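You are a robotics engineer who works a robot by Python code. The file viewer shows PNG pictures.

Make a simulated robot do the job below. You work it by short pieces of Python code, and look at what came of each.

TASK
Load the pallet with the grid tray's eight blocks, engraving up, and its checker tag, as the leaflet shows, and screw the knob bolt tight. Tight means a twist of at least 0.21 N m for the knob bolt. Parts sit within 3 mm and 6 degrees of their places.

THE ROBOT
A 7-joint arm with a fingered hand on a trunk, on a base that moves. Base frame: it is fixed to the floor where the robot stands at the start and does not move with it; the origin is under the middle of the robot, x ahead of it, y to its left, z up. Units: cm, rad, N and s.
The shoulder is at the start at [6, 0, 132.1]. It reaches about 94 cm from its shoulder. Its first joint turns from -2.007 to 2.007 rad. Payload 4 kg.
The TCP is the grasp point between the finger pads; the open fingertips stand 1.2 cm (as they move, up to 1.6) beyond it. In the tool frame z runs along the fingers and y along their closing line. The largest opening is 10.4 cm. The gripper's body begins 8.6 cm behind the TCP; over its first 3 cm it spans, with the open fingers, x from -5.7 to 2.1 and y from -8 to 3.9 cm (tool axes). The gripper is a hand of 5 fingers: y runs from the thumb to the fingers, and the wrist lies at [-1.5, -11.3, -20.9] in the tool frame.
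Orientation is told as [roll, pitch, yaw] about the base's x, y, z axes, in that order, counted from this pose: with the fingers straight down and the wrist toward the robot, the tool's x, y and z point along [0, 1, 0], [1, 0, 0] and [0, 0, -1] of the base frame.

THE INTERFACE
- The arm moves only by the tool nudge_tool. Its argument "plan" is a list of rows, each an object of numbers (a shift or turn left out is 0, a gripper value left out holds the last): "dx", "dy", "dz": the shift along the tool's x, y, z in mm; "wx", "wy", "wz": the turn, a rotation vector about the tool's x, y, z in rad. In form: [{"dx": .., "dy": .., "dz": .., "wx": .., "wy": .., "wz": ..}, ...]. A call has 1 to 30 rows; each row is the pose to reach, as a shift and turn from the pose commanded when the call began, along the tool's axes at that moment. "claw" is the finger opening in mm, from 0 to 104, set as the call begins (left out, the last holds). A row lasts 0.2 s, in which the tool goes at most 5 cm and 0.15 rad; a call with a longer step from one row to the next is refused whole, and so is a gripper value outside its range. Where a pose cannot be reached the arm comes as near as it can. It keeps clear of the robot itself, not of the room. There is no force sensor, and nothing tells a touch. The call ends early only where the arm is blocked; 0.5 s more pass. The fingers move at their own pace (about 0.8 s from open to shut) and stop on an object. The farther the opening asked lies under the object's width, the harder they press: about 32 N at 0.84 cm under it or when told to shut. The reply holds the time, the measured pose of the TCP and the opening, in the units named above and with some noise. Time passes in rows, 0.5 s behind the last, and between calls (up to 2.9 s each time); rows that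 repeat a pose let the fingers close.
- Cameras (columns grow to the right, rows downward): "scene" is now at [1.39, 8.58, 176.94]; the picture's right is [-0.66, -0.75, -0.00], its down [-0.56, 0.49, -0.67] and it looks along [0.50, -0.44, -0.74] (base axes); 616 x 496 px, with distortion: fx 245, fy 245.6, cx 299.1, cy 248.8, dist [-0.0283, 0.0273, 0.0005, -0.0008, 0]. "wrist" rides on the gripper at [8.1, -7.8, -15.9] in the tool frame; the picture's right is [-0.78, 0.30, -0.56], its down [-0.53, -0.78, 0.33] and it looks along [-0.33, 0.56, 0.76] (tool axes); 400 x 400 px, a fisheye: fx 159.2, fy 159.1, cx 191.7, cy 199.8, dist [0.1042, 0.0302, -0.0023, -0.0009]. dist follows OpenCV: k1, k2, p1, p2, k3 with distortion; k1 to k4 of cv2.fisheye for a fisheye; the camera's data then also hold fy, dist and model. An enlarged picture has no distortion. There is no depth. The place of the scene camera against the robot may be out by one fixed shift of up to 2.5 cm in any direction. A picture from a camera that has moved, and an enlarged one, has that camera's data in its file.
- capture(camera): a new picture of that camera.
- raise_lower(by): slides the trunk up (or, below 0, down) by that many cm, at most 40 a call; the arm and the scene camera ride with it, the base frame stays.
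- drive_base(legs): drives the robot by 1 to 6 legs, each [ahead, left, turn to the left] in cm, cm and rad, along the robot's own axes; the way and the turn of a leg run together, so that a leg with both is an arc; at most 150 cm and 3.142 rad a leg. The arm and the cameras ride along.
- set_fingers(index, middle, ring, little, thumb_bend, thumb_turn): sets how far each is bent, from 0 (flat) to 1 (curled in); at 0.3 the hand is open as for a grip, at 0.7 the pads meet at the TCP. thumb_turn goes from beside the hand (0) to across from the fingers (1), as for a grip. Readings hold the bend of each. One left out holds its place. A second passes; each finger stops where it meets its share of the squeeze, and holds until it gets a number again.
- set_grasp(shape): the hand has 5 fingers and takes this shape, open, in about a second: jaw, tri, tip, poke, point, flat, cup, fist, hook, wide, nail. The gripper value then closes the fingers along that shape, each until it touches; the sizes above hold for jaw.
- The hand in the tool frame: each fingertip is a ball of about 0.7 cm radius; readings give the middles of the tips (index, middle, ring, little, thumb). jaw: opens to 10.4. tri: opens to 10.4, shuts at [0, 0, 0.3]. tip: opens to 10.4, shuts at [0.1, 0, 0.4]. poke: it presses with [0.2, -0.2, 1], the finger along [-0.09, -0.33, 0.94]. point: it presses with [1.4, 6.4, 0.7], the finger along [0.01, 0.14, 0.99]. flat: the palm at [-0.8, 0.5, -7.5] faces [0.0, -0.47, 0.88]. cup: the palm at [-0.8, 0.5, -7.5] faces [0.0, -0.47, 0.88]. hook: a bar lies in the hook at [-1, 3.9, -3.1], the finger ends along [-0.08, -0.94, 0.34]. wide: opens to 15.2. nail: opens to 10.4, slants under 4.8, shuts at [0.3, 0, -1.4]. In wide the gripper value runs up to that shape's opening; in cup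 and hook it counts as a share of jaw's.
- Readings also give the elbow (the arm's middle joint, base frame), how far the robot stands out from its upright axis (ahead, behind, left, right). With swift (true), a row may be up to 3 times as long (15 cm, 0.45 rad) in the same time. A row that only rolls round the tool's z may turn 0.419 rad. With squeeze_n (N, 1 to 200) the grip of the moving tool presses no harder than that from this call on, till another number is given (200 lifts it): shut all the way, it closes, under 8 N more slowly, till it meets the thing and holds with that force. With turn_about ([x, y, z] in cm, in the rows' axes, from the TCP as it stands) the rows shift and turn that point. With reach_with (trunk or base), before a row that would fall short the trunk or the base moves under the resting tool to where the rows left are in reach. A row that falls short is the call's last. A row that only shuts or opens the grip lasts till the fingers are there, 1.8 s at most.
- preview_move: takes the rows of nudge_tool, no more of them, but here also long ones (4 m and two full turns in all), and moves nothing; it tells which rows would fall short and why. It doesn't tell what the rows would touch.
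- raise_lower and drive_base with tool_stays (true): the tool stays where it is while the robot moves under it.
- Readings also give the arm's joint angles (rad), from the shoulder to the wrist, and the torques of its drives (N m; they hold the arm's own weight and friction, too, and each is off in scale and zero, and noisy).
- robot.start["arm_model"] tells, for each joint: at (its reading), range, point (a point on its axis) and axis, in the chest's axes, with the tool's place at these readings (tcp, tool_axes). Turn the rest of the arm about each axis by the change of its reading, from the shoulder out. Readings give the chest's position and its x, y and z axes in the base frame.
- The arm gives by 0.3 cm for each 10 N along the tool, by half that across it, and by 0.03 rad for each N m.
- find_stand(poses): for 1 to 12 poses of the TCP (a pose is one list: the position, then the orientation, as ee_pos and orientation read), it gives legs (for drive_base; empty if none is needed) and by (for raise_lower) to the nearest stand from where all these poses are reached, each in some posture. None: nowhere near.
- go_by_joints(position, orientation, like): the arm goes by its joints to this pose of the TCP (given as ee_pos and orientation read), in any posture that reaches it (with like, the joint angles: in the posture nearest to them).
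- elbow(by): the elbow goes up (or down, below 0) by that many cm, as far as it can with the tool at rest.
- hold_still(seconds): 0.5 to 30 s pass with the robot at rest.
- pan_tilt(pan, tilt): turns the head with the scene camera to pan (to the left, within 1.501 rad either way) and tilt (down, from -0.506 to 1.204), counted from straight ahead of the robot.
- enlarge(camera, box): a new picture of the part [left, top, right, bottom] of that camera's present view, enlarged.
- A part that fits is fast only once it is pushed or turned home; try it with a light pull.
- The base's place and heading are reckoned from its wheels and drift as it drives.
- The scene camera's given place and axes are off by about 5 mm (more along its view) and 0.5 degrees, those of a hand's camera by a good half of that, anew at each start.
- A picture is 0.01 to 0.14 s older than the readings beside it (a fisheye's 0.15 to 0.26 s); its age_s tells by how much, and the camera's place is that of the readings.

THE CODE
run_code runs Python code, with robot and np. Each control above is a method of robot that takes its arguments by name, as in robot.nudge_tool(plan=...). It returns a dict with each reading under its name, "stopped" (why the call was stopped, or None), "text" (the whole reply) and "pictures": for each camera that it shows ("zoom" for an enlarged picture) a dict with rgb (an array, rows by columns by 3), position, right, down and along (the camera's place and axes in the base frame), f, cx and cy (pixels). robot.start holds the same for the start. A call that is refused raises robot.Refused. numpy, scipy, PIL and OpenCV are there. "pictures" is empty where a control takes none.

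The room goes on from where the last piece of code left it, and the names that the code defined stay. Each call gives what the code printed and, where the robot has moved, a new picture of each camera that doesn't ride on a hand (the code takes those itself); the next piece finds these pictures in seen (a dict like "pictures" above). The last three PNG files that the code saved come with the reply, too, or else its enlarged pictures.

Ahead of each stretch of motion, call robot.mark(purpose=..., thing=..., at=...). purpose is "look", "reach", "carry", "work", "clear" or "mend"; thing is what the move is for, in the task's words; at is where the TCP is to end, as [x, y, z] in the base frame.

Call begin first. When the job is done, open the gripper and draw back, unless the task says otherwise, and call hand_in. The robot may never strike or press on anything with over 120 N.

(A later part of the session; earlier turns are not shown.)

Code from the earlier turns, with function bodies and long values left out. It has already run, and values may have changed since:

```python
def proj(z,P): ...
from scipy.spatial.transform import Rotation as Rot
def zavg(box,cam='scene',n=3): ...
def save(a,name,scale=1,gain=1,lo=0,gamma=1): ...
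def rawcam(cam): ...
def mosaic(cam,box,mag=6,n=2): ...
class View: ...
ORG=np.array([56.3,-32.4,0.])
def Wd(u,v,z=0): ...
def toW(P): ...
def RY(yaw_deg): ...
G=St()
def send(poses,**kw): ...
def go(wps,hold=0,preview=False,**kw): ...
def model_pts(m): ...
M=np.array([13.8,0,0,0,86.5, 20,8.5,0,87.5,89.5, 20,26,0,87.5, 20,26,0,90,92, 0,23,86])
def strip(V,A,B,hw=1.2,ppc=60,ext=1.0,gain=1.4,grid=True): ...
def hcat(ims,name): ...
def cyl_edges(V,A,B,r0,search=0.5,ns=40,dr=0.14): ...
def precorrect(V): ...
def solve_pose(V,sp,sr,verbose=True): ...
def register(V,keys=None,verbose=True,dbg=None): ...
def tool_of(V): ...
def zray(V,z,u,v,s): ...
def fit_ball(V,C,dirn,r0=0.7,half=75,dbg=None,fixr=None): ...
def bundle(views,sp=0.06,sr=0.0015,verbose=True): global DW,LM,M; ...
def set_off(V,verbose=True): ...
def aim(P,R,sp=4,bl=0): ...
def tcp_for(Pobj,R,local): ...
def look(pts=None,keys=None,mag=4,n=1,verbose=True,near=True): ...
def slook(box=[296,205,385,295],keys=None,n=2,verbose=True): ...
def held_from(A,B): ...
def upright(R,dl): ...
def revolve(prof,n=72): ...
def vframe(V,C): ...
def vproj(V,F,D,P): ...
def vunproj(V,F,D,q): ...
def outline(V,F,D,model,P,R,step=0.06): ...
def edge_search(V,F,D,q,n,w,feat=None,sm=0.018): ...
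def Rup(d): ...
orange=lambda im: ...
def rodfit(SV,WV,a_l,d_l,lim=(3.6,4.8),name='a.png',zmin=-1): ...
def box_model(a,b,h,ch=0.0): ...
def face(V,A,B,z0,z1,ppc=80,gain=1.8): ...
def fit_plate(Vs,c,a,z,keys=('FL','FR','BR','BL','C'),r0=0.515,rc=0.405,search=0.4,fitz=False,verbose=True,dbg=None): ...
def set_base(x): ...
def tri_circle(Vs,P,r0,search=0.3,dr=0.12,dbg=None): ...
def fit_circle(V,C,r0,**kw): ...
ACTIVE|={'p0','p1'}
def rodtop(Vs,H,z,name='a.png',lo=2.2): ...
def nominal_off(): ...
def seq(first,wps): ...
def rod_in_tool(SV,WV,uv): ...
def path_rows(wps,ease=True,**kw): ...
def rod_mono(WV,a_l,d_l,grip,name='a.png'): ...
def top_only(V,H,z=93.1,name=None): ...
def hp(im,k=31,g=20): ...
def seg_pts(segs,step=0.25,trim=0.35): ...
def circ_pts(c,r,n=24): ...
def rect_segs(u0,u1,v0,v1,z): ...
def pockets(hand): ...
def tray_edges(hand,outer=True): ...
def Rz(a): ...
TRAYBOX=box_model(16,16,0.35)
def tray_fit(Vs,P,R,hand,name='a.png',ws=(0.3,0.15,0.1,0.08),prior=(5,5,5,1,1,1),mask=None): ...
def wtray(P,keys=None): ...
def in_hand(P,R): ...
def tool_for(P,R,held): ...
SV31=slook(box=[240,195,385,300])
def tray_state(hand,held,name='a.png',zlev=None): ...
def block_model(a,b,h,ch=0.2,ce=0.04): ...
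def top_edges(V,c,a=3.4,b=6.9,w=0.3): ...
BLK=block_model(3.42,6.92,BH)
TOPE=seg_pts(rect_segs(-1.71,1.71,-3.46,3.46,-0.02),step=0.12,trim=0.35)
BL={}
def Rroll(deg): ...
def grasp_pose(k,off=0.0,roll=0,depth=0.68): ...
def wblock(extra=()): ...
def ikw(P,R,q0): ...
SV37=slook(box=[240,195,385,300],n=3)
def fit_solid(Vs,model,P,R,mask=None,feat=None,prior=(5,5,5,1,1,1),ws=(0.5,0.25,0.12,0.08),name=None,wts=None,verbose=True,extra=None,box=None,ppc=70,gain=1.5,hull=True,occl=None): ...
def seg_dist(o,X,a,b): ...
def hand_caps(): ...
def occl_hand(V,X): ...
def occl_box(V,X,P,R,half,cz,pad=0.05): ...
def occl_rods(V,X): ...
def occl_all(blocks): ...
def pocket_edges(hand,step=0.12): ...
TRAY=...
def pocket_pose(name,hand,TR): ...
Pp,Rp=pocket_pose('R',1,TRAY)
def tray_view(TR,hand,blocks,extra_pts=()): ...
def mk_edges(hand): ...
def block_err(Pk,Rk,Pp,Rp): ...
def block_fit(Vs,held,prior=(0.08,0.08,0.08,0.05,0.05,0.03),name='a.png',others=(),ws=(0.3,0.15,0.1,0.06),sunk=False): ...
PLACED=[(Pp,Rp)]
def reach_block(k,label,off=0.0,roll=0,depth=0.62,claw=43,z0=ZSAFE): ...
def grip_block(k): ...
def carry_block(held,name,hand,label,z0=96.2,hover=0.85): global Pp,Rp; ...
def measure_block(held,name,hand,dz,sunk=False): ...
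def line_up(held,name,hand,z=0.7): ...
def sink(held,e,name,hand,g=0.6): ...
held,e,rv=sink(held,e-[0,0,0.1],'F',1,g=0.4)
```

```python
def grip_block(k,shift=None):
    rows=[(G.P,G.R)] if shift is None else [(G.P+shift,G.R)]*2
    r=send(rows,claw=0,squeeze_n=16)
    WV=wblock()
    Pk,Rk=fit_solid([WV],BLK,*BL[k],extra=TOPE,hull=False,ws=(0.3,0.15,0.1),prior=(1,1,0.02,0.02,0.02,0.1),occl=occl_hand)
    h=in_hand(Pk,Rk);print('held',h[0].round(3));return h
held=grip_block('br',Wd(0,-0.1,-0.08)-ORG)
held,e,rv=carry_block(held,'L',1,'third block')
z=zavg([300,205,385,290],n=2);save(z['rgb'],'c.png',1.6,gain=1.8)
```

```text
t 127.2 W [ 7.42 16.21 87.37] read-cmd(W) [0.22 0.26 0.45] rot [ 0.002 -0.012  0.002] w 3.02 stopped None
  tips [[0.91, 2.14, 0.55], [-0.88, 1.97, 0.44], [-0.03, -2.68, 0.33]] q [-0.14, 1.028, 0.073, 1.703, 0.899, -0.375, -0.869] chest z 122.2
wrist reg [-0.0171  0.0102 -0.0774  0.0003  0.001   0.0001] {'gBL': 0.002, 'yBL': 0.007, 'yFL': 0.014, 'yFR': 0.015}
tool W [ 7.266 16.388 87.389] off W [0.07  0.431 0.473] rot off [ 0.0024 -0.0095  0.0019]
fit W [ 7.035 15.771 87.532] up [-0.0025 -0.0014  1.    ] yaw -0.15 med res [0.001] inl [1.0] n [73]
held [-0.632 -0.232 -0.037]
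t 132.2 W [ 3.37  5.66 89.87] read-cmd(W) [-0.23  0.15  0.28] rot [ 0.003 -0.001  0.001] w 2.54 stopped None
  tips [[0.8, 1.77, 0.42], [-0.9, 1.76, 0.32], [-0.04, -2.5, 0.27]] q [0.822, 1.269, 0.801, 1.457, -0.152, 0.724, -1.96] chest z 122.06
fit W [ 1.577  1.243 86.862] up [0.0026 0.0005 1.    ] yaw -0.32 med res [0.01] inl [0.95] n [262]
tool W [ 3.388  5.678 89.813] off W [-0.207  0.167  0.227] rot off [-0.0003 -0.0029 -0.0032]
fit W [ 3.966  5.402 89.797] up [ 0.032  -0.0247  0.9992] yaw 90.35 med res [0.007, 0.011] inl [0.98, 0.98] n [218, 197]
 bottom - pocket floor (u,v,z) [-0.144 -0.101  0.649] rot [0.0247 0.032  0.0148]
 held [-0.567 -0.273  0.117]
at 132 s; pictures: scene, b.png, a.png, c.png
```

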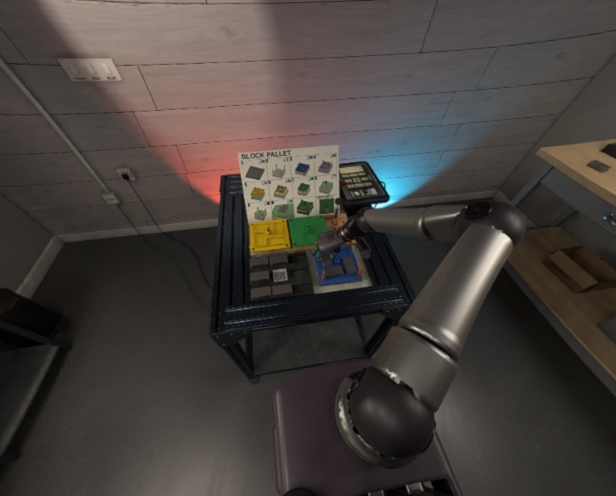

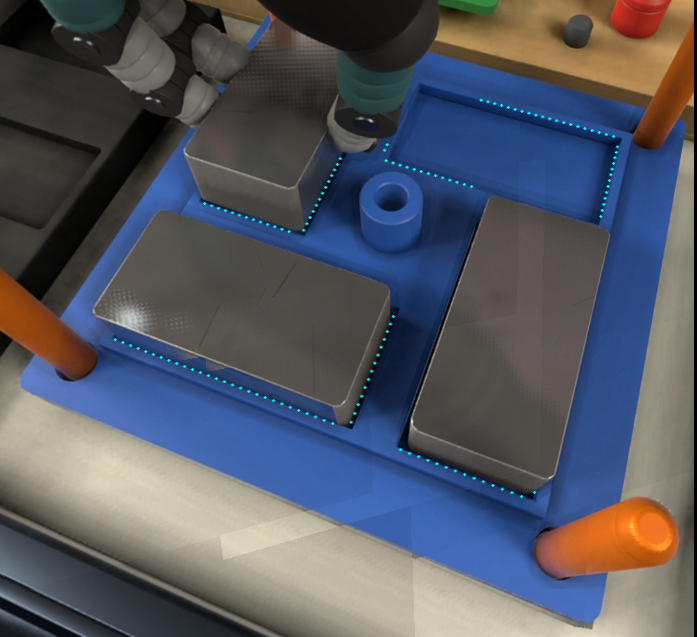

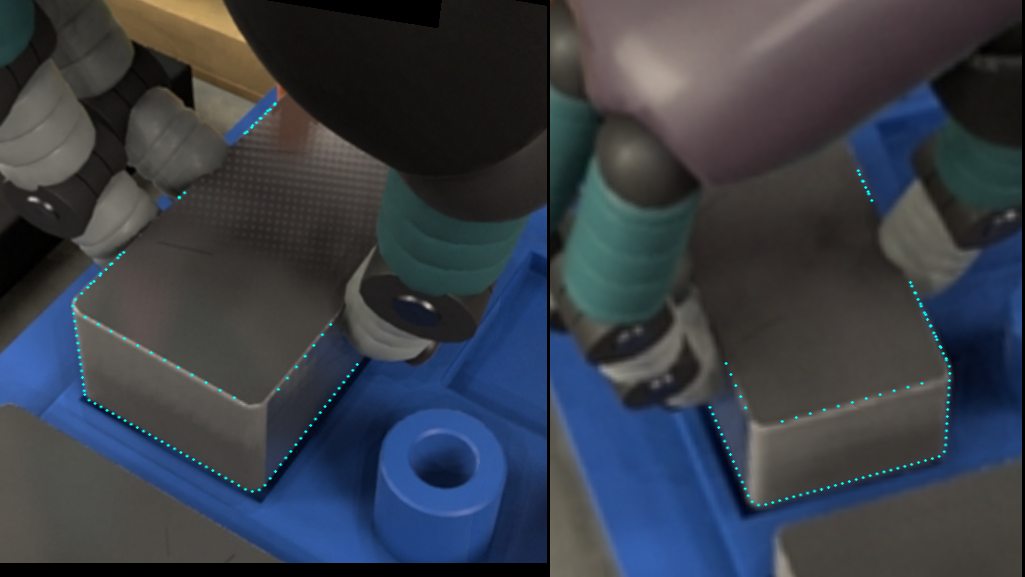

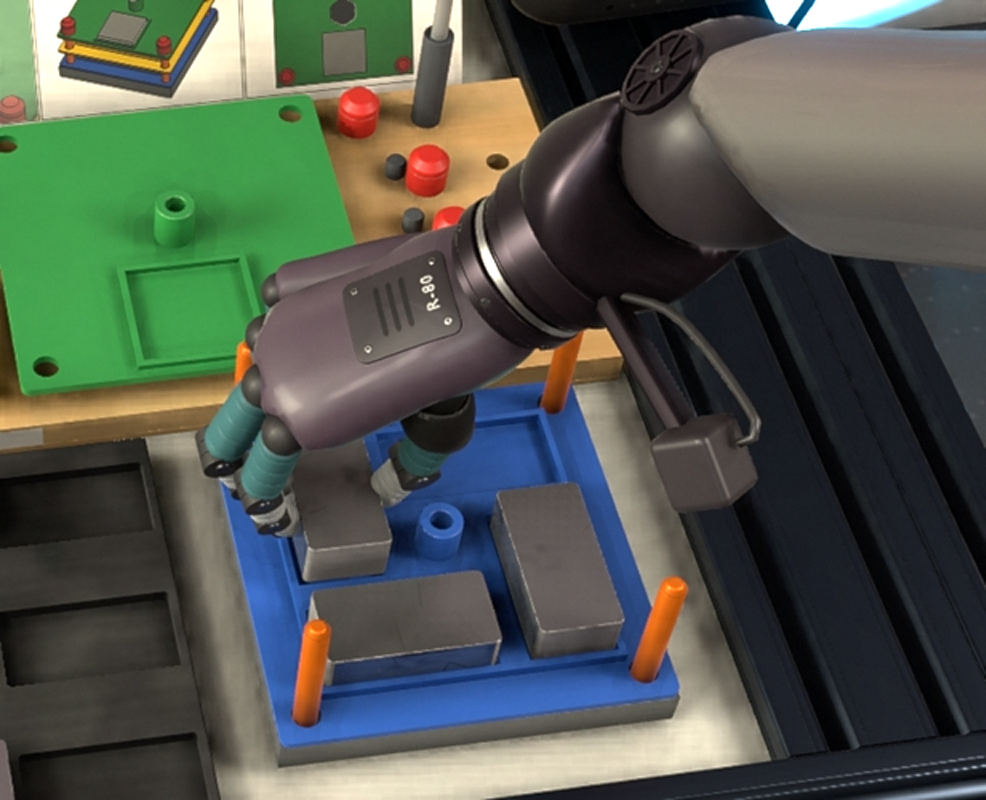

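```python
held,e,rv=line_up(held,'L',1,z=0.68)
```

```text
t 133.4 W [ 3.53  5.86 89.79] read-cmd(W) [-0.14  0.19  0.2 ] rot [-0.     0.003 -0.001] w 2.54 stopped None
  tips [[0.8, 1.77, 0.42], [-0.9, 1.76, 0.32], [-0.04, -2.5, 0.27]] q [0.817, 1.25, 0.794, 1.491, -0.161, 0.661, -1.95] chest z 122.07
fit W [ 1.702  1.207 86.975] up [-0.003   0.0036  1.    ] yaw -0.22 med res [0.006] inl [1.0] n [216]
tool W [ 3.507  5.95  89.858] off W [-0.166  0.276  0.265] rot off [ 0.0044  0.0034 -0.0043]
fit W [ 4.024  5.603 89.984] up [ 0.0127 -0.0002  0.9999] yaw 89.20 med res [0.006, 0.009] inl [1.0, 1.0] n [223, 198]
 bottom - pocket floor (u,v,z) [-0.045  0.047  0.834] rot [ 0.0001  0.0127 -0.0059]
 held [-0.537 -0.338 -0.011]
at 133 s; pictures: scene, b.png, a.png
```

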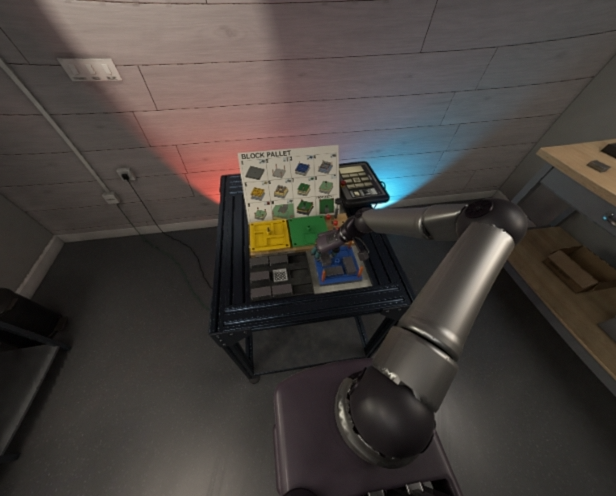

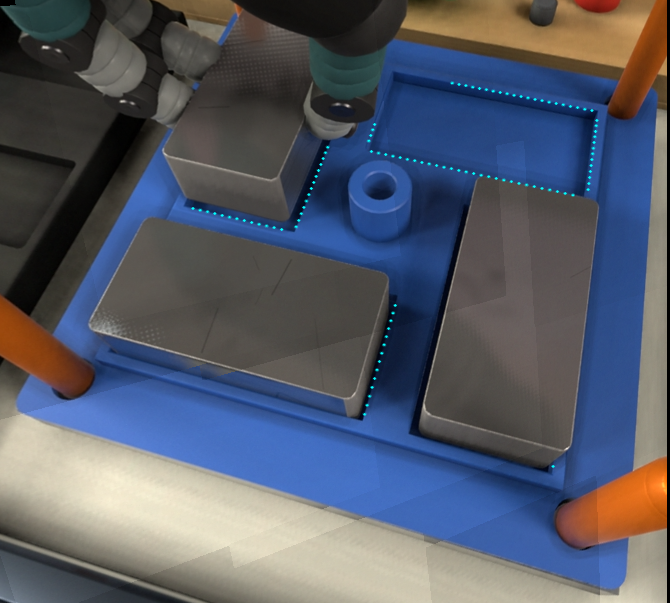

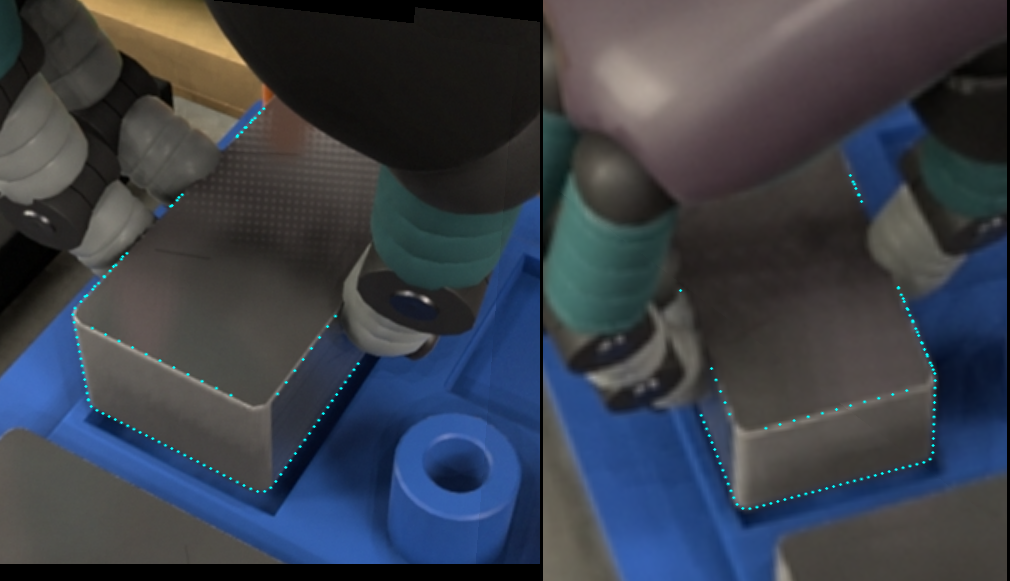

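```python
held,e,rv=sink(held,e,'L',1,g=0.4)
```

```text
t 134.7 W [ 3.54  5.76 88.98] read-cmd(W) [-0.15  0.11  0.18] rot [-0.003  0.003  0.001] w 2.59 stopped None
  tips [[0.94, 1.92, 0.45], [-0.94, 1.91, 0.41], [-0.04, -2.5, 0.27]] q [0.813, 1.265, 0.789, 1.484, -0.166, 0.653, -1.955] chest z 122.07
fit W [ 1.869  1.21  86.772] up [0.0005 0.0018 1.    ] yaw -0.47 med res [0.007] inl [0.97] n [177]
tool W [ 3.455  5.867 89.24 ] off W [-0.237  0.212  0.441] rot off [0.0003 0.0001 0.0004]
fit W [ 4.069  5.613 89.294] up [ 0.016  -0.0013  0.9999] yaw 89.64 med res [0.007, 0.009] inl [1.0, 1.0] n [122, 104]
 bottom - pocket floor (u,v,z) [-0.007  0.06   0.144] rot [0.0012 0.016  0.0019]
 held [-0.615 -0.244  0.08 ]
at 135 s; pictures: scene, b.png, a.png
```

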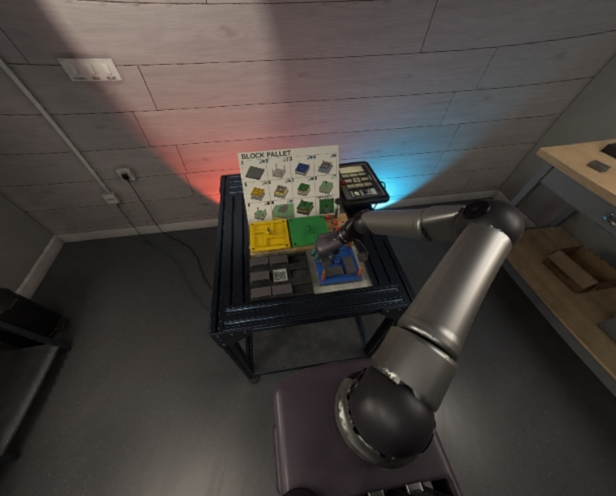

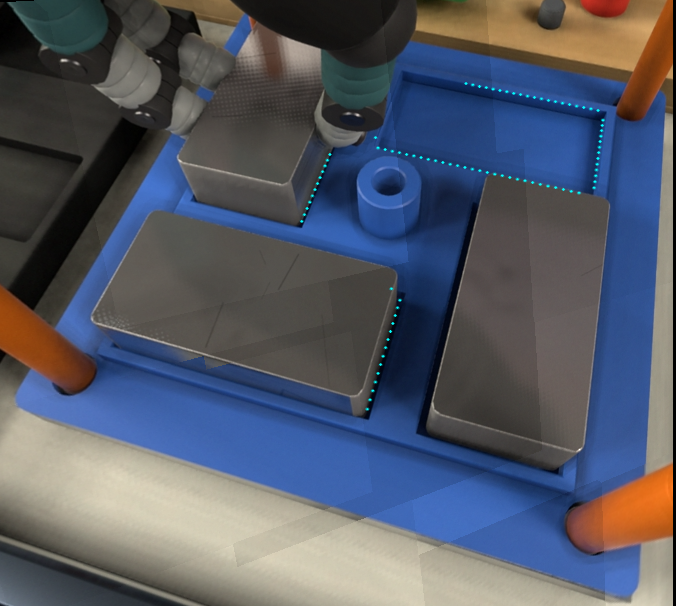

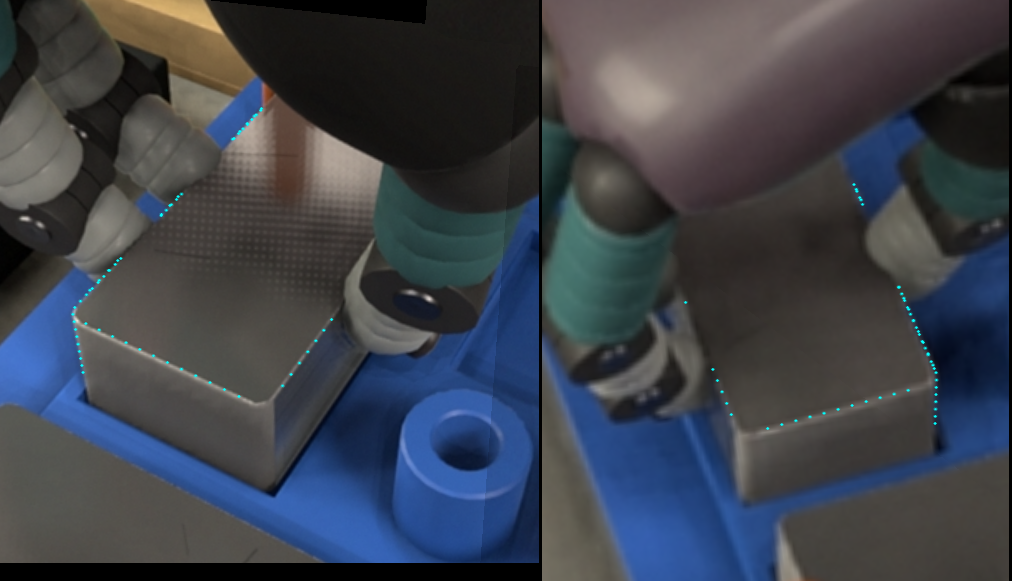

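```python
PLACED.append((Pp,Rp))
h,want=reach_block('ml','fourth block',off=0.8,roll=-10,depth=0.7)
```

```text
t 140.3 W [ 0.71 31.75 87.3 ] read-cmd(W) [0.17 0.17 0.36] rot [ 0.001 -0.008 -0.001] w 4.22 stopped None
  tips [[0.86, 2.85, 0.41], [-0.92, 2.8, 0.46], [-0.07, -2.99, 0.26]] q [-0.478, 1.028, 0.133, 1.71, 1.337, -0.565, -0.993] chest z 122.12
wrist reg [ 0.0111  0.0747 -0.059   0.0011  0.0005  0.0008] {'yFL': 0.035}
tool W [ 0.594 31.857 87.336] off W [0.055 0.276 0.401] rot off [ 0.0022 -0.0051 -0.0006]
fit W [ 0.4   30.905 87.551] up [-0. -0.  1.] yaw -0.01 med res [0.002] inl [0.98] n [83]
block top in tool [-0.975 -0.191 -0.047] wanted [-0.909 -0.03  -0.2  ]
at 140 s; pictures: scene, a.png
```

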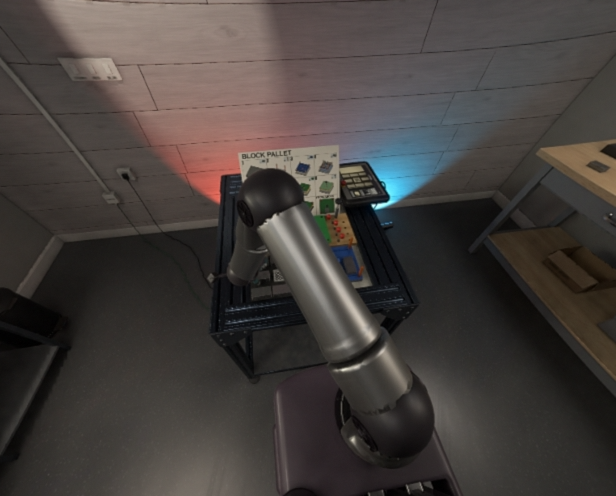

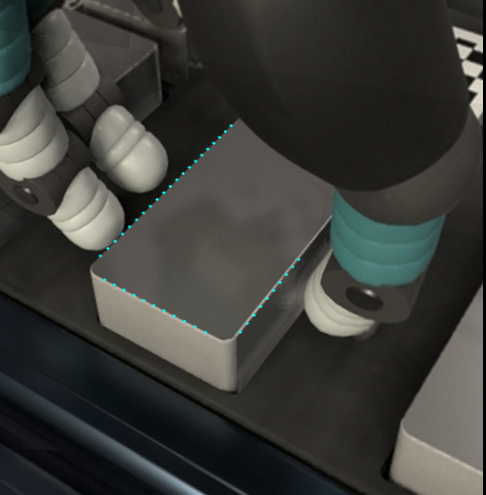

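```python
held=grip_block('ml')
held,e,rv=carry_block(held,'B',1,'fourth block',hover=0.8)
```

```text
t 141.8 W [ 0.8  31.85 87.37] read-cmd(W) [0.26 0.27 0.43] rot [ 0.002 -0.009 -0.004] w 2.7 stopped None
  tips [[0.93, 1.78, 0.4], [-0.87, 1.81, 0.38], [0.02, -2.61, 0.29]] q [-0.478, 1.028, 0.133, 1.709, 1.335, -0.565, -0.993] chest z 122.11
wrist reg [-0.0137  0.0184 -0.0379  0.0005  0.0005  0.0001] {'yFL': 0.017}
tool W [ 0.776 31.908 87.396] off W [0.238 0.328 0.46 ] rot off [ 0.0015 -0.0088 -0.0021]
fit W [ 0.315 30.917 87.55 ] up [0.0023 0.0005 1.    ] yaw 0.41 med res [0.001] inl [0.96] n [57]
held [-1.005 -0.457  0.015]
t 145.5 W [ 6.39 -0.31 89.75] read-cmd(W) [-0.01  0.01  0.22] rot [-0.001 -0.001 -0.001] w 2.5 stopped None
  tips [[0.83, 1.7, 0.41], [-0.87, 1.81, 0.38], [-0.08, -2.67, 0.32]] q [0.398, 0.977, 0.279, 1.77, 0.574, -0.335, -0.977] chest z 122.12
fit W [ 1.691  1.366 86.94 ] up [ 0.0009 -0.0002  1.    ] yaw -0.33 med res [0.004] inl [0.97] n [201]
tool W [ 6.312 -0.198 89.748] off W [-0.082  0.126  0.221] rot off [-0.0011 -0.0028 -0.0035]
fit W [ 5.906 -1.186 89.935] up [-0.009  -0.031   0.9995] yaw -0.36 med res [0.009] inl [1.0] n [208]
 bottom - pocket floor (u,v,z) [ 0.18  -0.089  0.786] rot [ 0.0311 -0.0087  0.002 ]
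 held [-1.016 -0.38  -0.015]
at 146 s; pictures: scene, b.png, a.png
```

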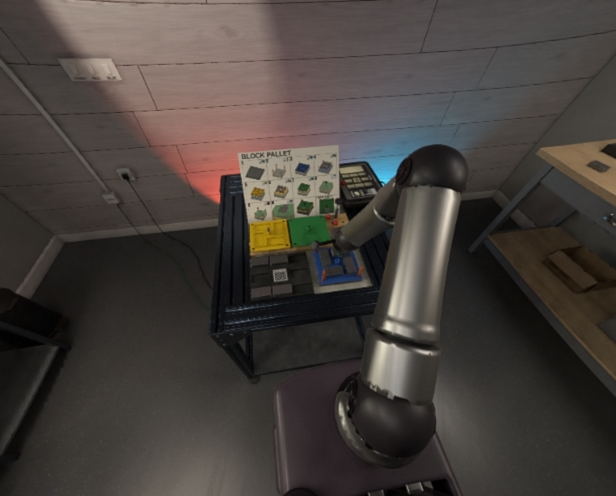

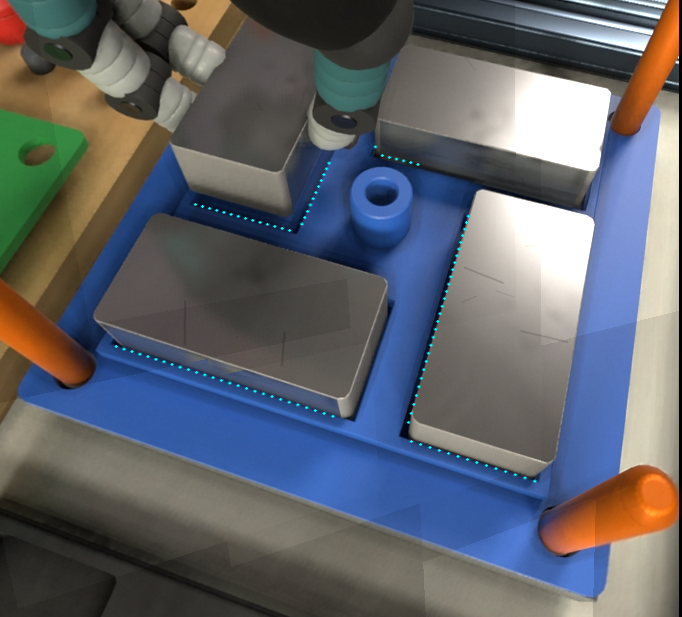

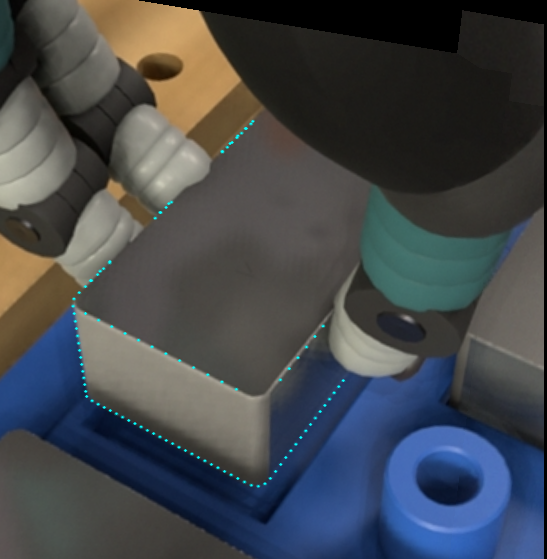

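```python
held,e,rv=line_up(held,'B',1,z=0.68)
if np.abs(e[:2]).max()<0.09 and abs(rv[2])<0.015: held,e,rv=sink(held,e,'B',1,g=0.45)
```

```text
t 147.1 W [ 6.1  -0.06 89.64] read-cmd(W) [-0.14  0.11  0.25] rot [-0.001 -0.001  0.002] w 2.5 stopped None
  tips [[0.83, 1.7, 0.41], [-0.87, 1.81, 0.38], [-0.08, -2.67, 0.32]] q [0.351, 0.972, 0.243, 1.775, 0.611, -0.349, -0.991] chest z 122.12
fit W [ 1.622  1.59  86.779] up [ 0.0007 -0.0002  1.    ] yaw -0.34 med res [0.003] inl [0.98] n [196]
tool W [ 6.043 -0.254 89.771] off W [-0.191 -0.082  0.384] rot off [ 0.      0.0018 -0.0017]
fit W [ 5.644 -1.238 89.997] up [ 0.0047 -0.0002  1.    ] yaw -0.19 med res [0.006] inl [1.0] n [209]
 bottom - pocket floor (u,v,z) [-0.111 -0.21   0.847] rot [0.0002 0.0047 0.0048]
 held [-1.017 -0.376 -0.017]
at 147 s; pictures: scene, b.png, a.png
```

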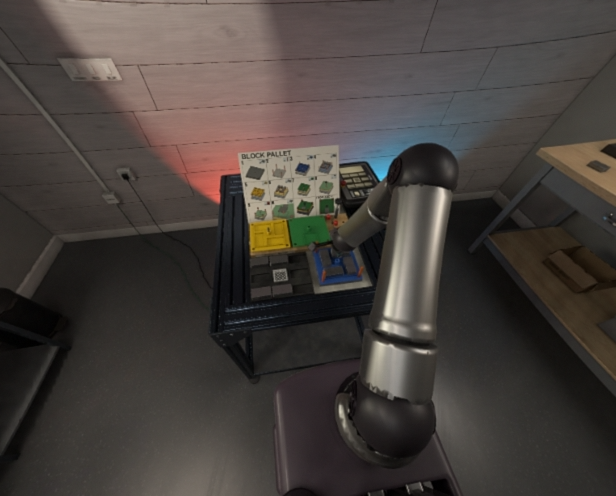

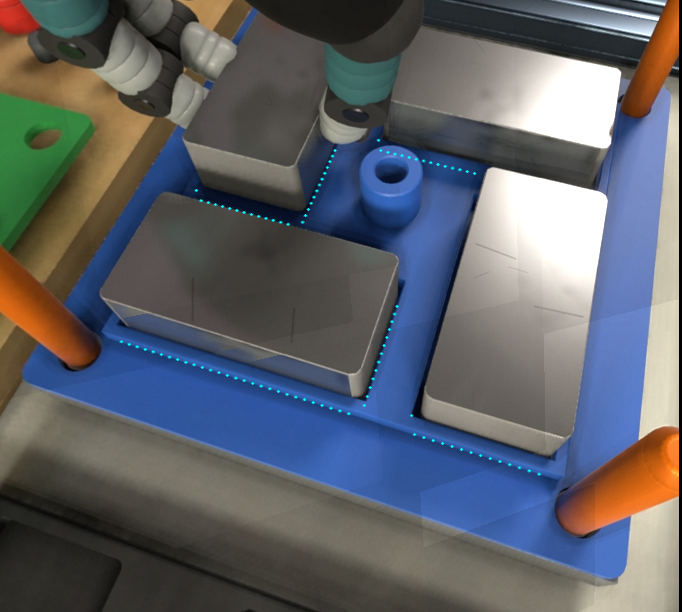

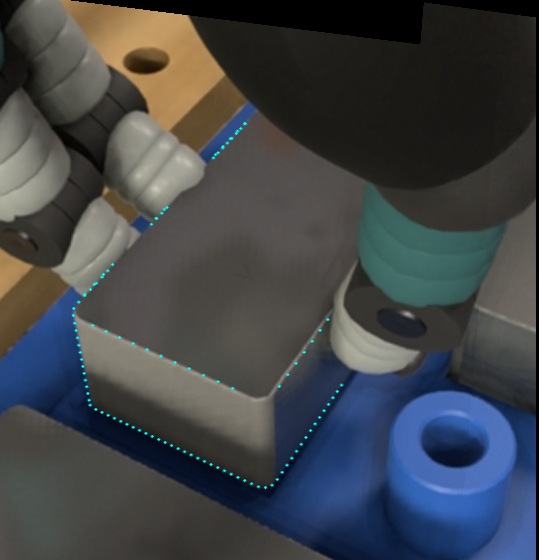

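```python
def mk_edges(hand):
    parts=[pocket_edges(hand),seg_pts(rect_segs(-7.98,7.98,-7.98,7.98,0),step=0.25,trim=0.6),seg_pts(rect_segs(-6.27,6.27,-6.27,6.27,0.5),step=0.25,trim=0.3),circ_pts((0,0,2.2),0.44,30),circ_pts((0,0,2.17),0.89,40)]
    return np.vstack([p[0] for p in parts]),np.vstack([p[1] for p in parts])
tray_e={1:mk_edges(1),-1:mk_edges(-1)}
def measure_block(held,name,hand,dz,sunk=False):
    WV=tray_view(TRAY,hand,PLACED+[(Pp+[0,0,dz],Rp)]);Vs=[WV];G.WV=WV
    if name in 'RL':
        SV=slook(box=[240,195,385,300],verbose=False)
        if len(SV.obs)>=4: Vs.append(SV)
    Pk,Rk=block_fit(Vs,held,others=PLACED,sunk=sunk);e,rv=block_err(Pk,Rk,Pp,Rp);h=in_hand(Pk,Rk);print(' held',h[0].round(3))
    return h,e,rv
def tray_view(TR,hand,blocks,extra_pts=()):
    w=rawcam('wrist');pts=[TR[0]+TR[1]@np.array([i*8,j*8,0.]) for i in(-1,0,1) for j in(-1,0,1)]
    q=proj(w,np.array(pts));q=q[np.hypot(q[:,0]-191.7,q[:,1]-199.8)<190]
    T=mosaic('wrist',[q[:,0].min()-5,q[:,1].min()-5,q[:,0].max()+5,q[:,1].max()+5],4.5,1)+[zavg([140,185,220,265],'wrist',2)]
    V=View('wrist',T);V.raw=w;precorrect(V);set_off(V,False)
    P1,R1=fit_solid([V],TRAYBOX,*TR,extra=tray_e[hand],hull=False,ws=(0.22,0.15,0.1,0.07),prior=(0.15,0.15,0.15,0.003,0.003,0.003),occl=occl_all(blocks),name='b.png',ppc=32,box=0.3)
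    dR=TR[1]@R1.T;V.p=TR[0]+dR@(V.p-P1);V.R=dR@V.R;set_off(V)
    return V
held,e,rv=measure_block(held,'B',1,0.7)
```

```text
fit W [ 1.603  1.295 86.958] up [-0.0011 -0.0003  1.    ] yaw -0.33 med res [0.007] inl [0.86] n [349]
tool W [ 6.067  0.04  89.584] off W [-0.167  0.212  0.196] rot off [ 0.0003  0.0036 -0.0018]
fit W [ 5.669 -0.943 89.81 ] up [ 0.0066 -0.0003  1.    ] yaw -0.19 med res [0.006] inl [1.0] n [209]
 bottom - pocket floor (u,v,z) [-0.093  0.084  0.66 ] rot [0.0002 0.0066 0.0048]
 held [-1.017 -0.376 -0.017]
at 147 s; pictures: b.png, a.png
```

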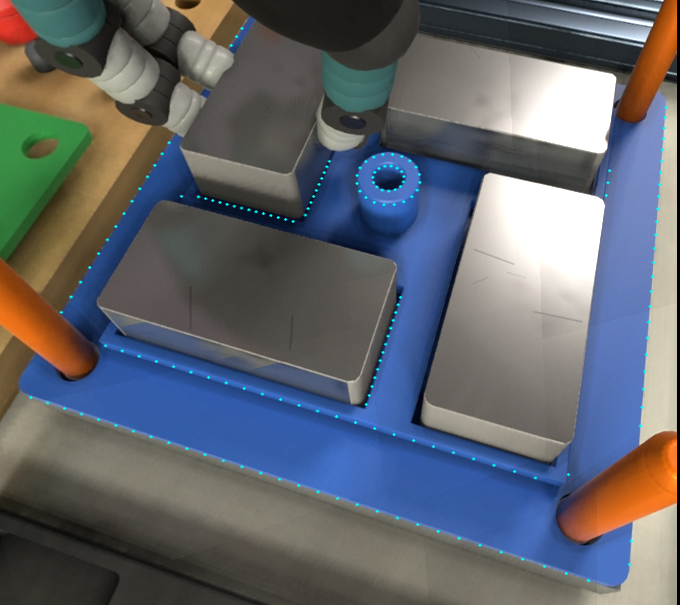

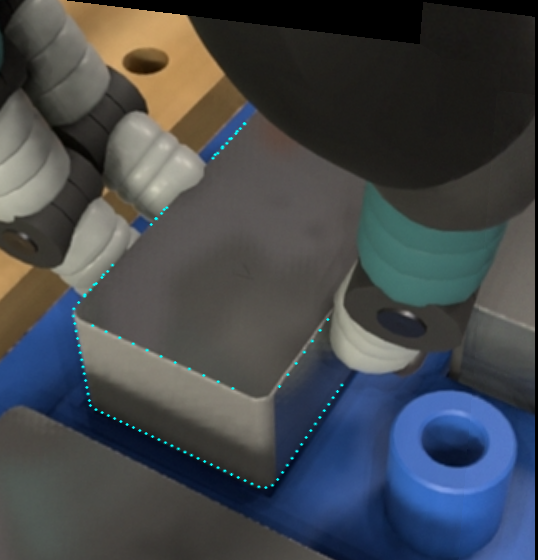

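```python
held,e,rv=sink(held,e,'B',1,g=0.5)
```

```text
t 148.4 W [ 6.28 -0.03 88.87] read-cmd(W) [0.   0.19 0.1 ] rot [-0.001 -0.001  0.002] w 2.5 stopped None
  tips [[0.83, 1.7, 0.41], [-0.87, 1.81, 0.38], [-0.08, -2.67, 0.32]] q [0.356, 0.993, 0.248, 1.766, 0.595, -0.361, -0.984] chest z 122.12
fit W [ 1.498  1.402 87.072] up [-0.002  -0.0012  1.    ] yaw -0.32 med res [0.007] inl [0.92] n [497]
tool W [ 6.139 -0.037 88.941] off W [-0.141  0.177  0.173] rot off [-0.0015  0.0029 -0.0012]
fit W [ 5.745 -1.039 89.175] up [0.0034 0.0094 0.9999] yaw -0.26 med res [0.003] inl [1.0] n [110]
 bottom - pocket floor (u,v,z) [-0.009 -0.032  0.026] rot [-0.0095  0.0033  0.0036]
 held [-1.037 -0.371 -0.02 ]
at 148 s; pictures: scene, b.png, a.png
```

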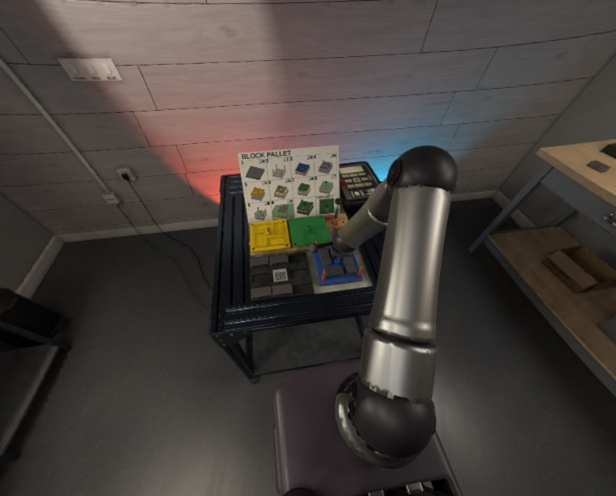

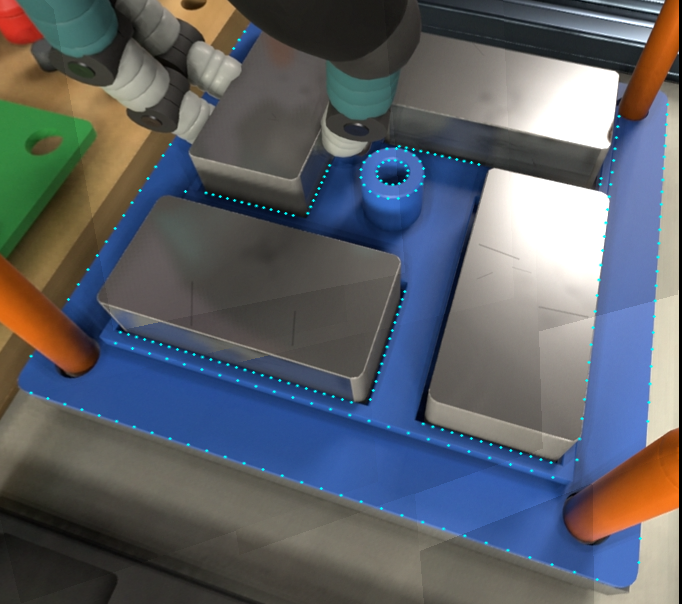

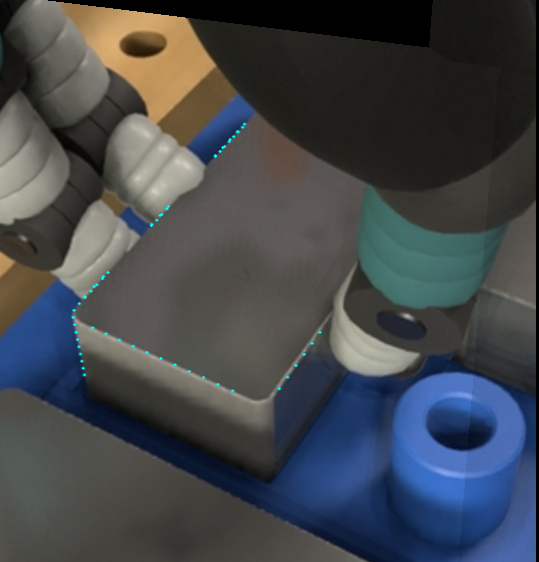

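```python
Py,Ry=fit_solid([SV37,SV31],TRAYBOX,Wd(M[10],M[11],87.5),Rz(M[12]),extra=tray_e[-1],hull=False,ws=(0.22,0.15,0.1,0.07),prior=(1,1,0.003,1e-4,1e-4,0.1),name='c.png',ppc=32,box=0.3)
nominal_off();G.off=Wd(-0.06,0.23,0.26)-ORG
R=RY(50);Pg=tcp_for(Py+[0,0,1.76],R,[0.03,0.1,0])
robot.mark(purpose='reach',thing='yellow tray',at=Pg.round(1).tolist())
du=Wd(-0.12,0,0)-ORG
first=[(G.P+du*0.6+[0,0,0.02],G.R),(G.P+du+[0,0,0.08],G.R)]
up=G.P+du;up[2]=95.6;hi=Pg.copy();hi[2]=95.8
r=send(seq(first,[(up,G.R,2.6,1.6),aim(hi,R,4.4,3),aim(Pg+[0,0,2.2],R,2.5),aim(Pg,R,1.1)]),claw=41)
WV41=tray_view((Py,Ry),-1,[]);print('hub in tool',(G.Rt.T@(Py+[0,0,2.2]-G.Pt)).round(3))
```

```text
fit W [20.085 26.02  87.501] up [-0. -0.  1.] yaw -0.19 med res [0.012, 0.012] inl [0.92, 0.91] n [1166, 1166]
t 152.8 W [20.05 25.83 89.19] read-cmd(W) [-0.05  0.13  0.19] rot [-0.002  0.004 -0.001] w 4.05 stopped None
  tips [[0.95, 2.79, 0.39], [-0.87, 2.82, 0.36], [-0.04, -2.74, 0.27]] q [-0.003, 1.312, 0.23, 0.92, 0.51, 0.532, -1.26] chest z 122.31
fit W [20.087 25.831 87.402] up [ 0.0026 -0.0028  1.    ] yaw -0.23 med res [0.011] inl [0.91] n [729]
tool W [20.047 26.033 89.315] off W [-0.056  0.339  0.313] rot off [-0.0085  0.0018  0.0002]
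hub in tool [-0.04   0.011 -0.386]
at 153 s; pictures: scene, c.png, b.png
```

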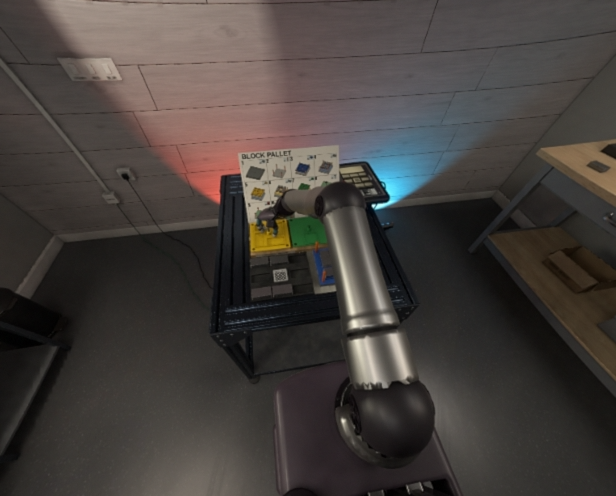

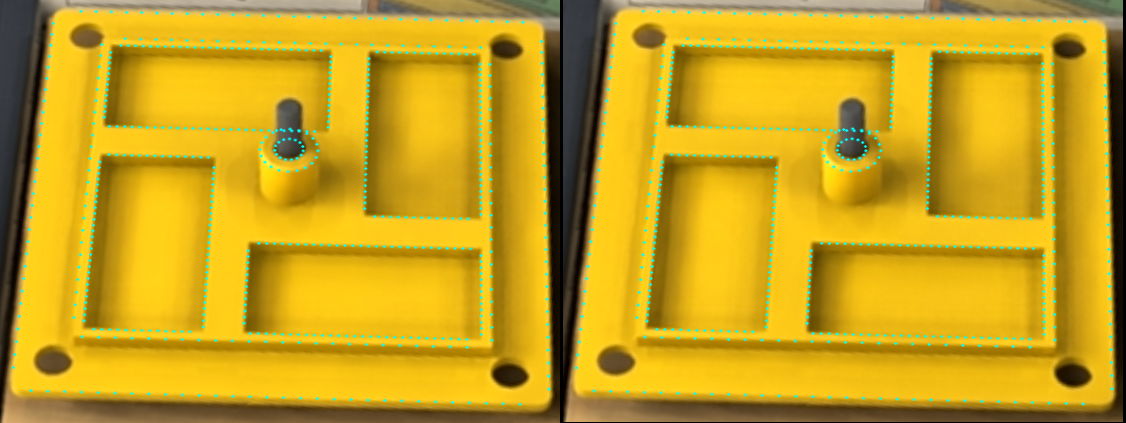

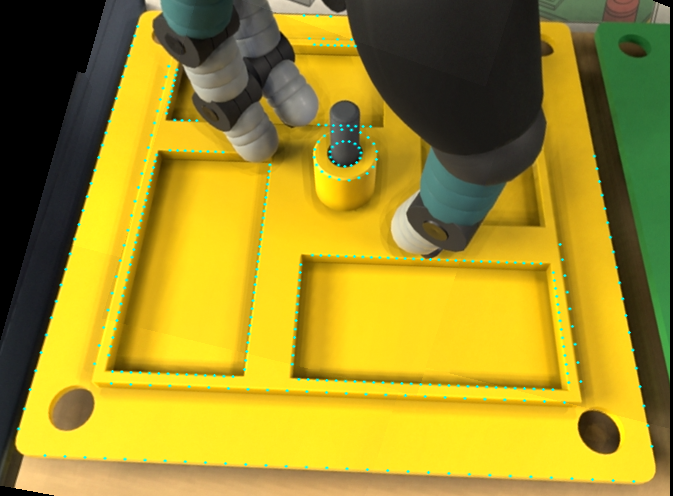

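```python
WV41b=look(keys=['gBL','gBR','gFL','gFR','ghub','tag','yBL','yBR','yFL','yFR'],pts=[LM[k] for k in LM if k[0] in 'ygt'])
P1,R1=fit_solid([WV41b],TRAYBOX,Py,Ry,extra=tray_e[-1],hull=False,ws=(0.5,0.35,0.22,0.15,0.1,0.07),prior=(1,1,1,0.02,0.02,0.02),occl=occl_hand,name='b.png',ppc=50,box=0.3)
print('hub in tool',(G.Rt.T@(P1+R1[:,2]*2.2-G.Pt)).round(3))
hcat([strip(V,np.r_[Py[:2],87.5],np.r_[Py[:2],92],ppc=80,hw=1.5,gain=1.1) for V in (SV37,WV41b)],'a.png')
```

```text
wrist reg [ 0.0273  0.1039  0.1234  0.0005 -0.0005  0.0015] {'gBL': 0.004, 'gBR': 0.003, 'gFL': 0.008, 'ghub': 0.01, 'yFL': 0.041}
tool W [20.061 25.974 89.344] off W [-0.043  0.28   0.343] rot off [-0.0046  0.0031  0.001 ]
fit W [20.083 25.96  87.529] up [ 0.0063 -0.0069  1.    ] yaw -0.09 med res [0.007] inl [0.96] n [731]
hub in tool [-0.048 -0.001 -0.385]
at 153 s; pictures: b.png, a.png
```

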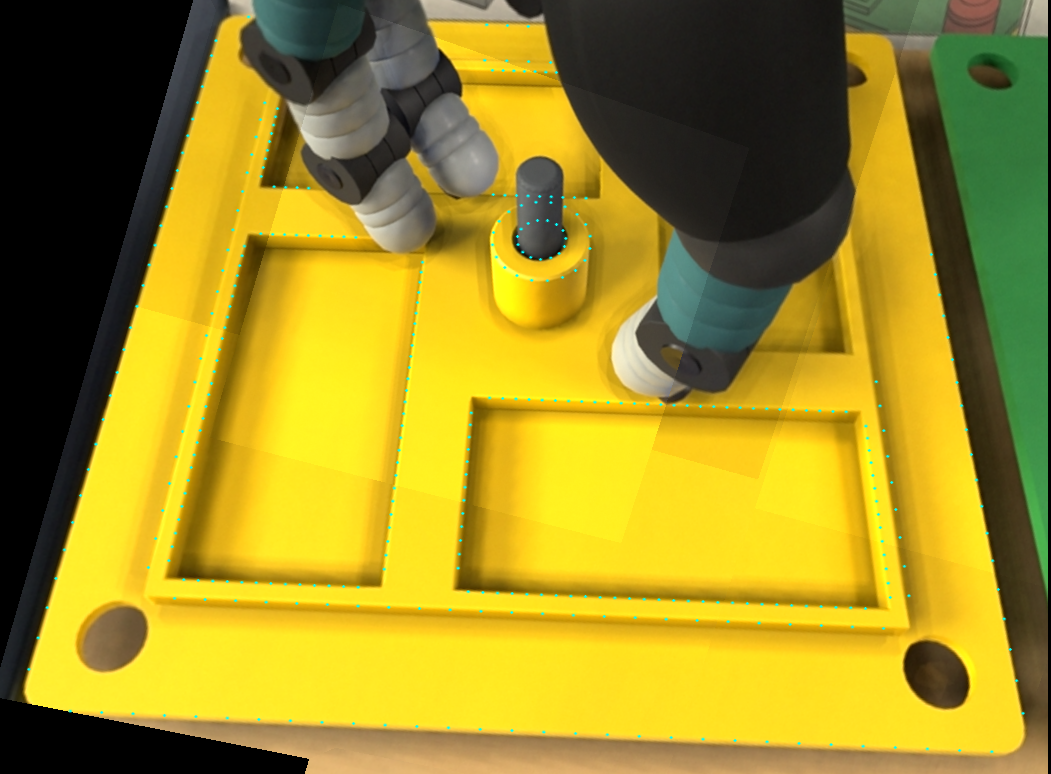

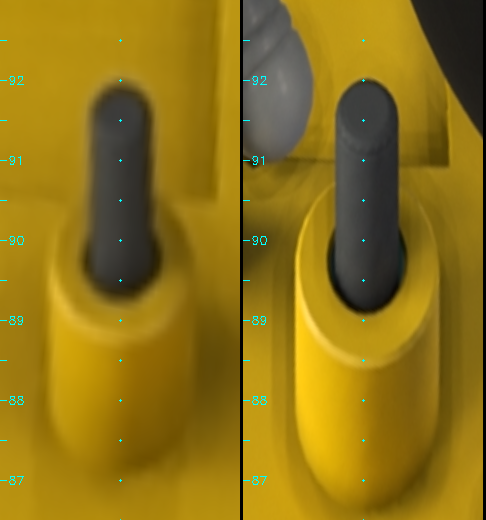

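```python
held=in_hand(P1,R1)
r=send([(G.P,G.R)],claw=0,squeeze_n=12)
for k in list(ACTIVE):
    if k[0]=='y' or k=='bC': ACTIVE.discard(k)
tl=Rot.from_rotvec([0.04,0,0]).as_matrix();print('pre-tilt up in tool',tl@held[1][:,2])
pv=np.array([0,0,0.35]);held=(pv+tl@(held[0]-pv),tl@held[1])
G.off=Wd(-0.1,0.14,0.2)-ORG;G.roff=Rot.from_rotvec([0.0,0.002,0.001]).as_matrix()
Ph,R=tool_for(Wd(M[1],M[2],94.2),Rz(M[3]),held)
robot.mark(purpose='carry',thing='yellow tray',at=(Ph-[0,0,4.7]).round(1).tolist())
r=go([(G.P+[0,0,1.0],G.R,0.8,0),(G.P+[0,0,4.9],G.R,1.5,0),(G.P+[0,0,8.0],G.R,2.2,2.0),aim(Ph+[0,0,1.4],R,3.5,1.2),aim(Ph,R,1.0)])
def tray_state(hand,held,name='a.png',ws=(0.6,0.4,0.25,0.15,0.1,0.07)):
    P=G.P+G.off+G.roff@G.R@held[0]
    WV=wtray(P);SV=slook(box=[240,195,385,300],verbose=False);ex=tray_e[hand]
    Pw,Rw=fit_solid([WV],TRAYBOX,G.Pt+G.Rt@held[0],G.Rt@held[1],extra=ex,hull=False,ws=ws,occl=occl_hand,name=name,ppc=36,box=0.5)
    Ps,Rs=fit_solid([SV],TRAYBOX,Pw,Rw,extra=ex,hull=False,ws=(0.25,0.15,0.1,0.07),occl=occl_hand,prior=(1,1,0.003,0.01,0.01,0.05))
    print(' wrist - base',(toW(Pw)[:2]-M[1:3]).round(3),'scene - base',(toW(Ps)[:2]-M[1:3]).round(3),'base yaw %.2f'%np.degrees(M[3]))
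    o=[]
    for k in('bFL','bFR'):
        H=LM[k];e=cyl_edges(SV,H+[0,0,1.2],H+[0,0,2.6],0.49,0.3);o.append((k,round(float((e[0]-H)@e[4]),3),round(float((e[1]-H)@e[4]),3),round(e[2],3)))
    print(' rods seen sideways',o)
    return WV,SV,Pw,Rw,Ps,Rs,in_hand(Pw,Rw)
WV42,SV42,Pw,Rw,Ps,Rs,held=tray_state(-1,held)
```

```text
t 154.8 W [20.17 25.8  89.29] read-cmd(W) [0.07 0.11 0.29] rot [-0.001  0.004  0.003] w 0.73 stopped None
  tips [[0.96, 0.76, 0.48], [-0.88, 1.16, 0.38], [0.01, -1.24, 0.3]] q [-0.003, 1.312, 0.23, 0.92, 0.51, 0.532, -1.26] chest z 122.31
pre-tilt up in tool [-0.01338618  0.03313983 -0.99936108]
t 158.6 W [ 1.54  1.25 95.94] read-cmd(W) [-0.19  0.07  0.13] rot [-0.001  0.005 -0.003] w 0.78 stopped None
  tips [[0.96, 0.76, 0.48], [-0.88, 1.16, 0.38], [0.01, -1.24, 0.3]] q [0.763, 0.911, 0.48, 1.693, 0.613, 0.504, -1.883] chest z 122.12
wrist reg [ 0.0311  0.0304  0.1201  0.0014 -0.0019 -0.0003] {'gBL': 0.003, 'gFL': 0.005, 'tag': 0.003}
tool W [ 1.664  1.414 96.059] off W [-0.065  0.236  0.246] rot off [ 0.0017  0.0058 -0.0024]
fit W [ 1.774  1.347 94.395] up [ 0.0023 -0.0274  0.9996] yaw -0.63 med res [0.008] inl [0.99] n [702]
fit W [ 1.645  1.437 94.395] up [-0.0045 -0.0244  0.9997] yaw -0.52 med res [0.014] inl [0.83] n [803]
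 wrist - base [0.102 0.046] scene - base [-0.027  0.135] base yaw -0.69
 rods seen sideways [('bFL', -0.002, -0.007, np.float64(0.508)), ('bFR', -0.02, -0.03, np.float64(0.511))]
at 159 s; pictures: scene, a.png
```

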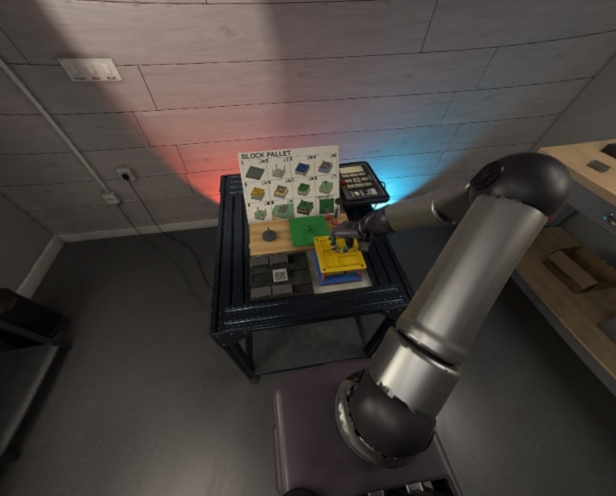

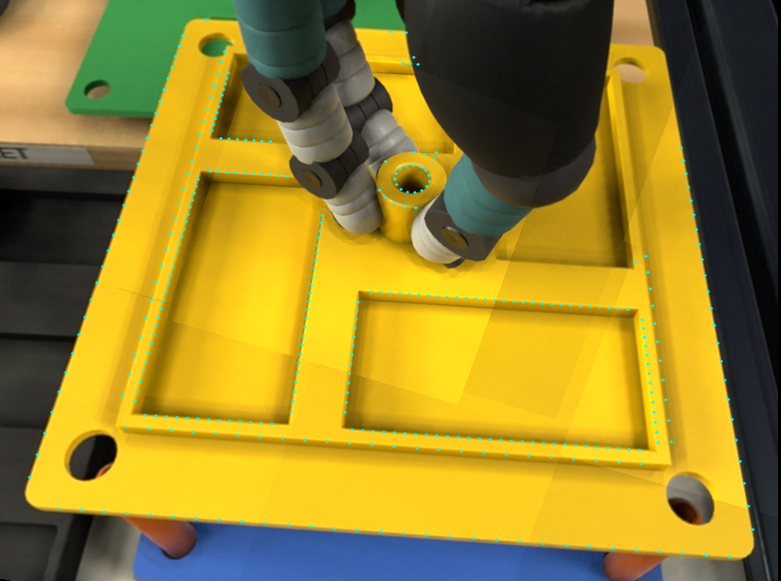

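```python
dP=Wd(-0.05,-0.04,0)-ORG
r=go([(G.P+dP+[0,0,-0.5],G.R,0.4,0),(G.P+dP+[0,0,-2.3],G.R,0.5)])
WV43,SV43,Pw,Rw,Ps,Rs,held=tray_state(-1,held)
```

```text
t 160.2 W [ 1.53  1.23 93.73] read-cmd(W) [-0.15  0.09  0.22] rot [-0.001  0.    -0.003] w 0.78 stopped None
  tips [[0.96, 0.76, 0.48], [-0.88, 1.16, 0.38], [0.01, -1.24, 0.3]] q [0.777, 0.97, 0.494, 1.684, 0.609, 0.464, -1.923] chest z 122.12
wrist reg [ 0.0461  0.0572  0.0651  0.0017 -0.0009 -0.0007] {'gBL': 0.01, 'gFL': 0.014, 'tag': 0.003}
tool W [ 1.625  1.256 93.851] off W [-0.054  0.118  0.337] rot off [-0.0023  0.0016 -0.0005]
fit W [ 1.714  1.216 92.174] up [ 0.0183 -0.0448  0.9988] yaw -0.49 med res [0.007] inl [0.99] n [703]
fit W [ 1.646  1.317 92.174] up [ 0.0072 -0.0387  0.9992] yaw -0.57 med res [0.013] inl [0.93] n [782]
 wrist - base [ 0.043 -0.086] scene - base [-0.026  0.015] base yaw -0.69
 rods seen sideways [('bFL', 0.003, -0.007, np.float64(0.507)), ('bFR', -0.01, 0.006, np.float64(0.502))]
at 160 s; pictures: scene, a.png
```

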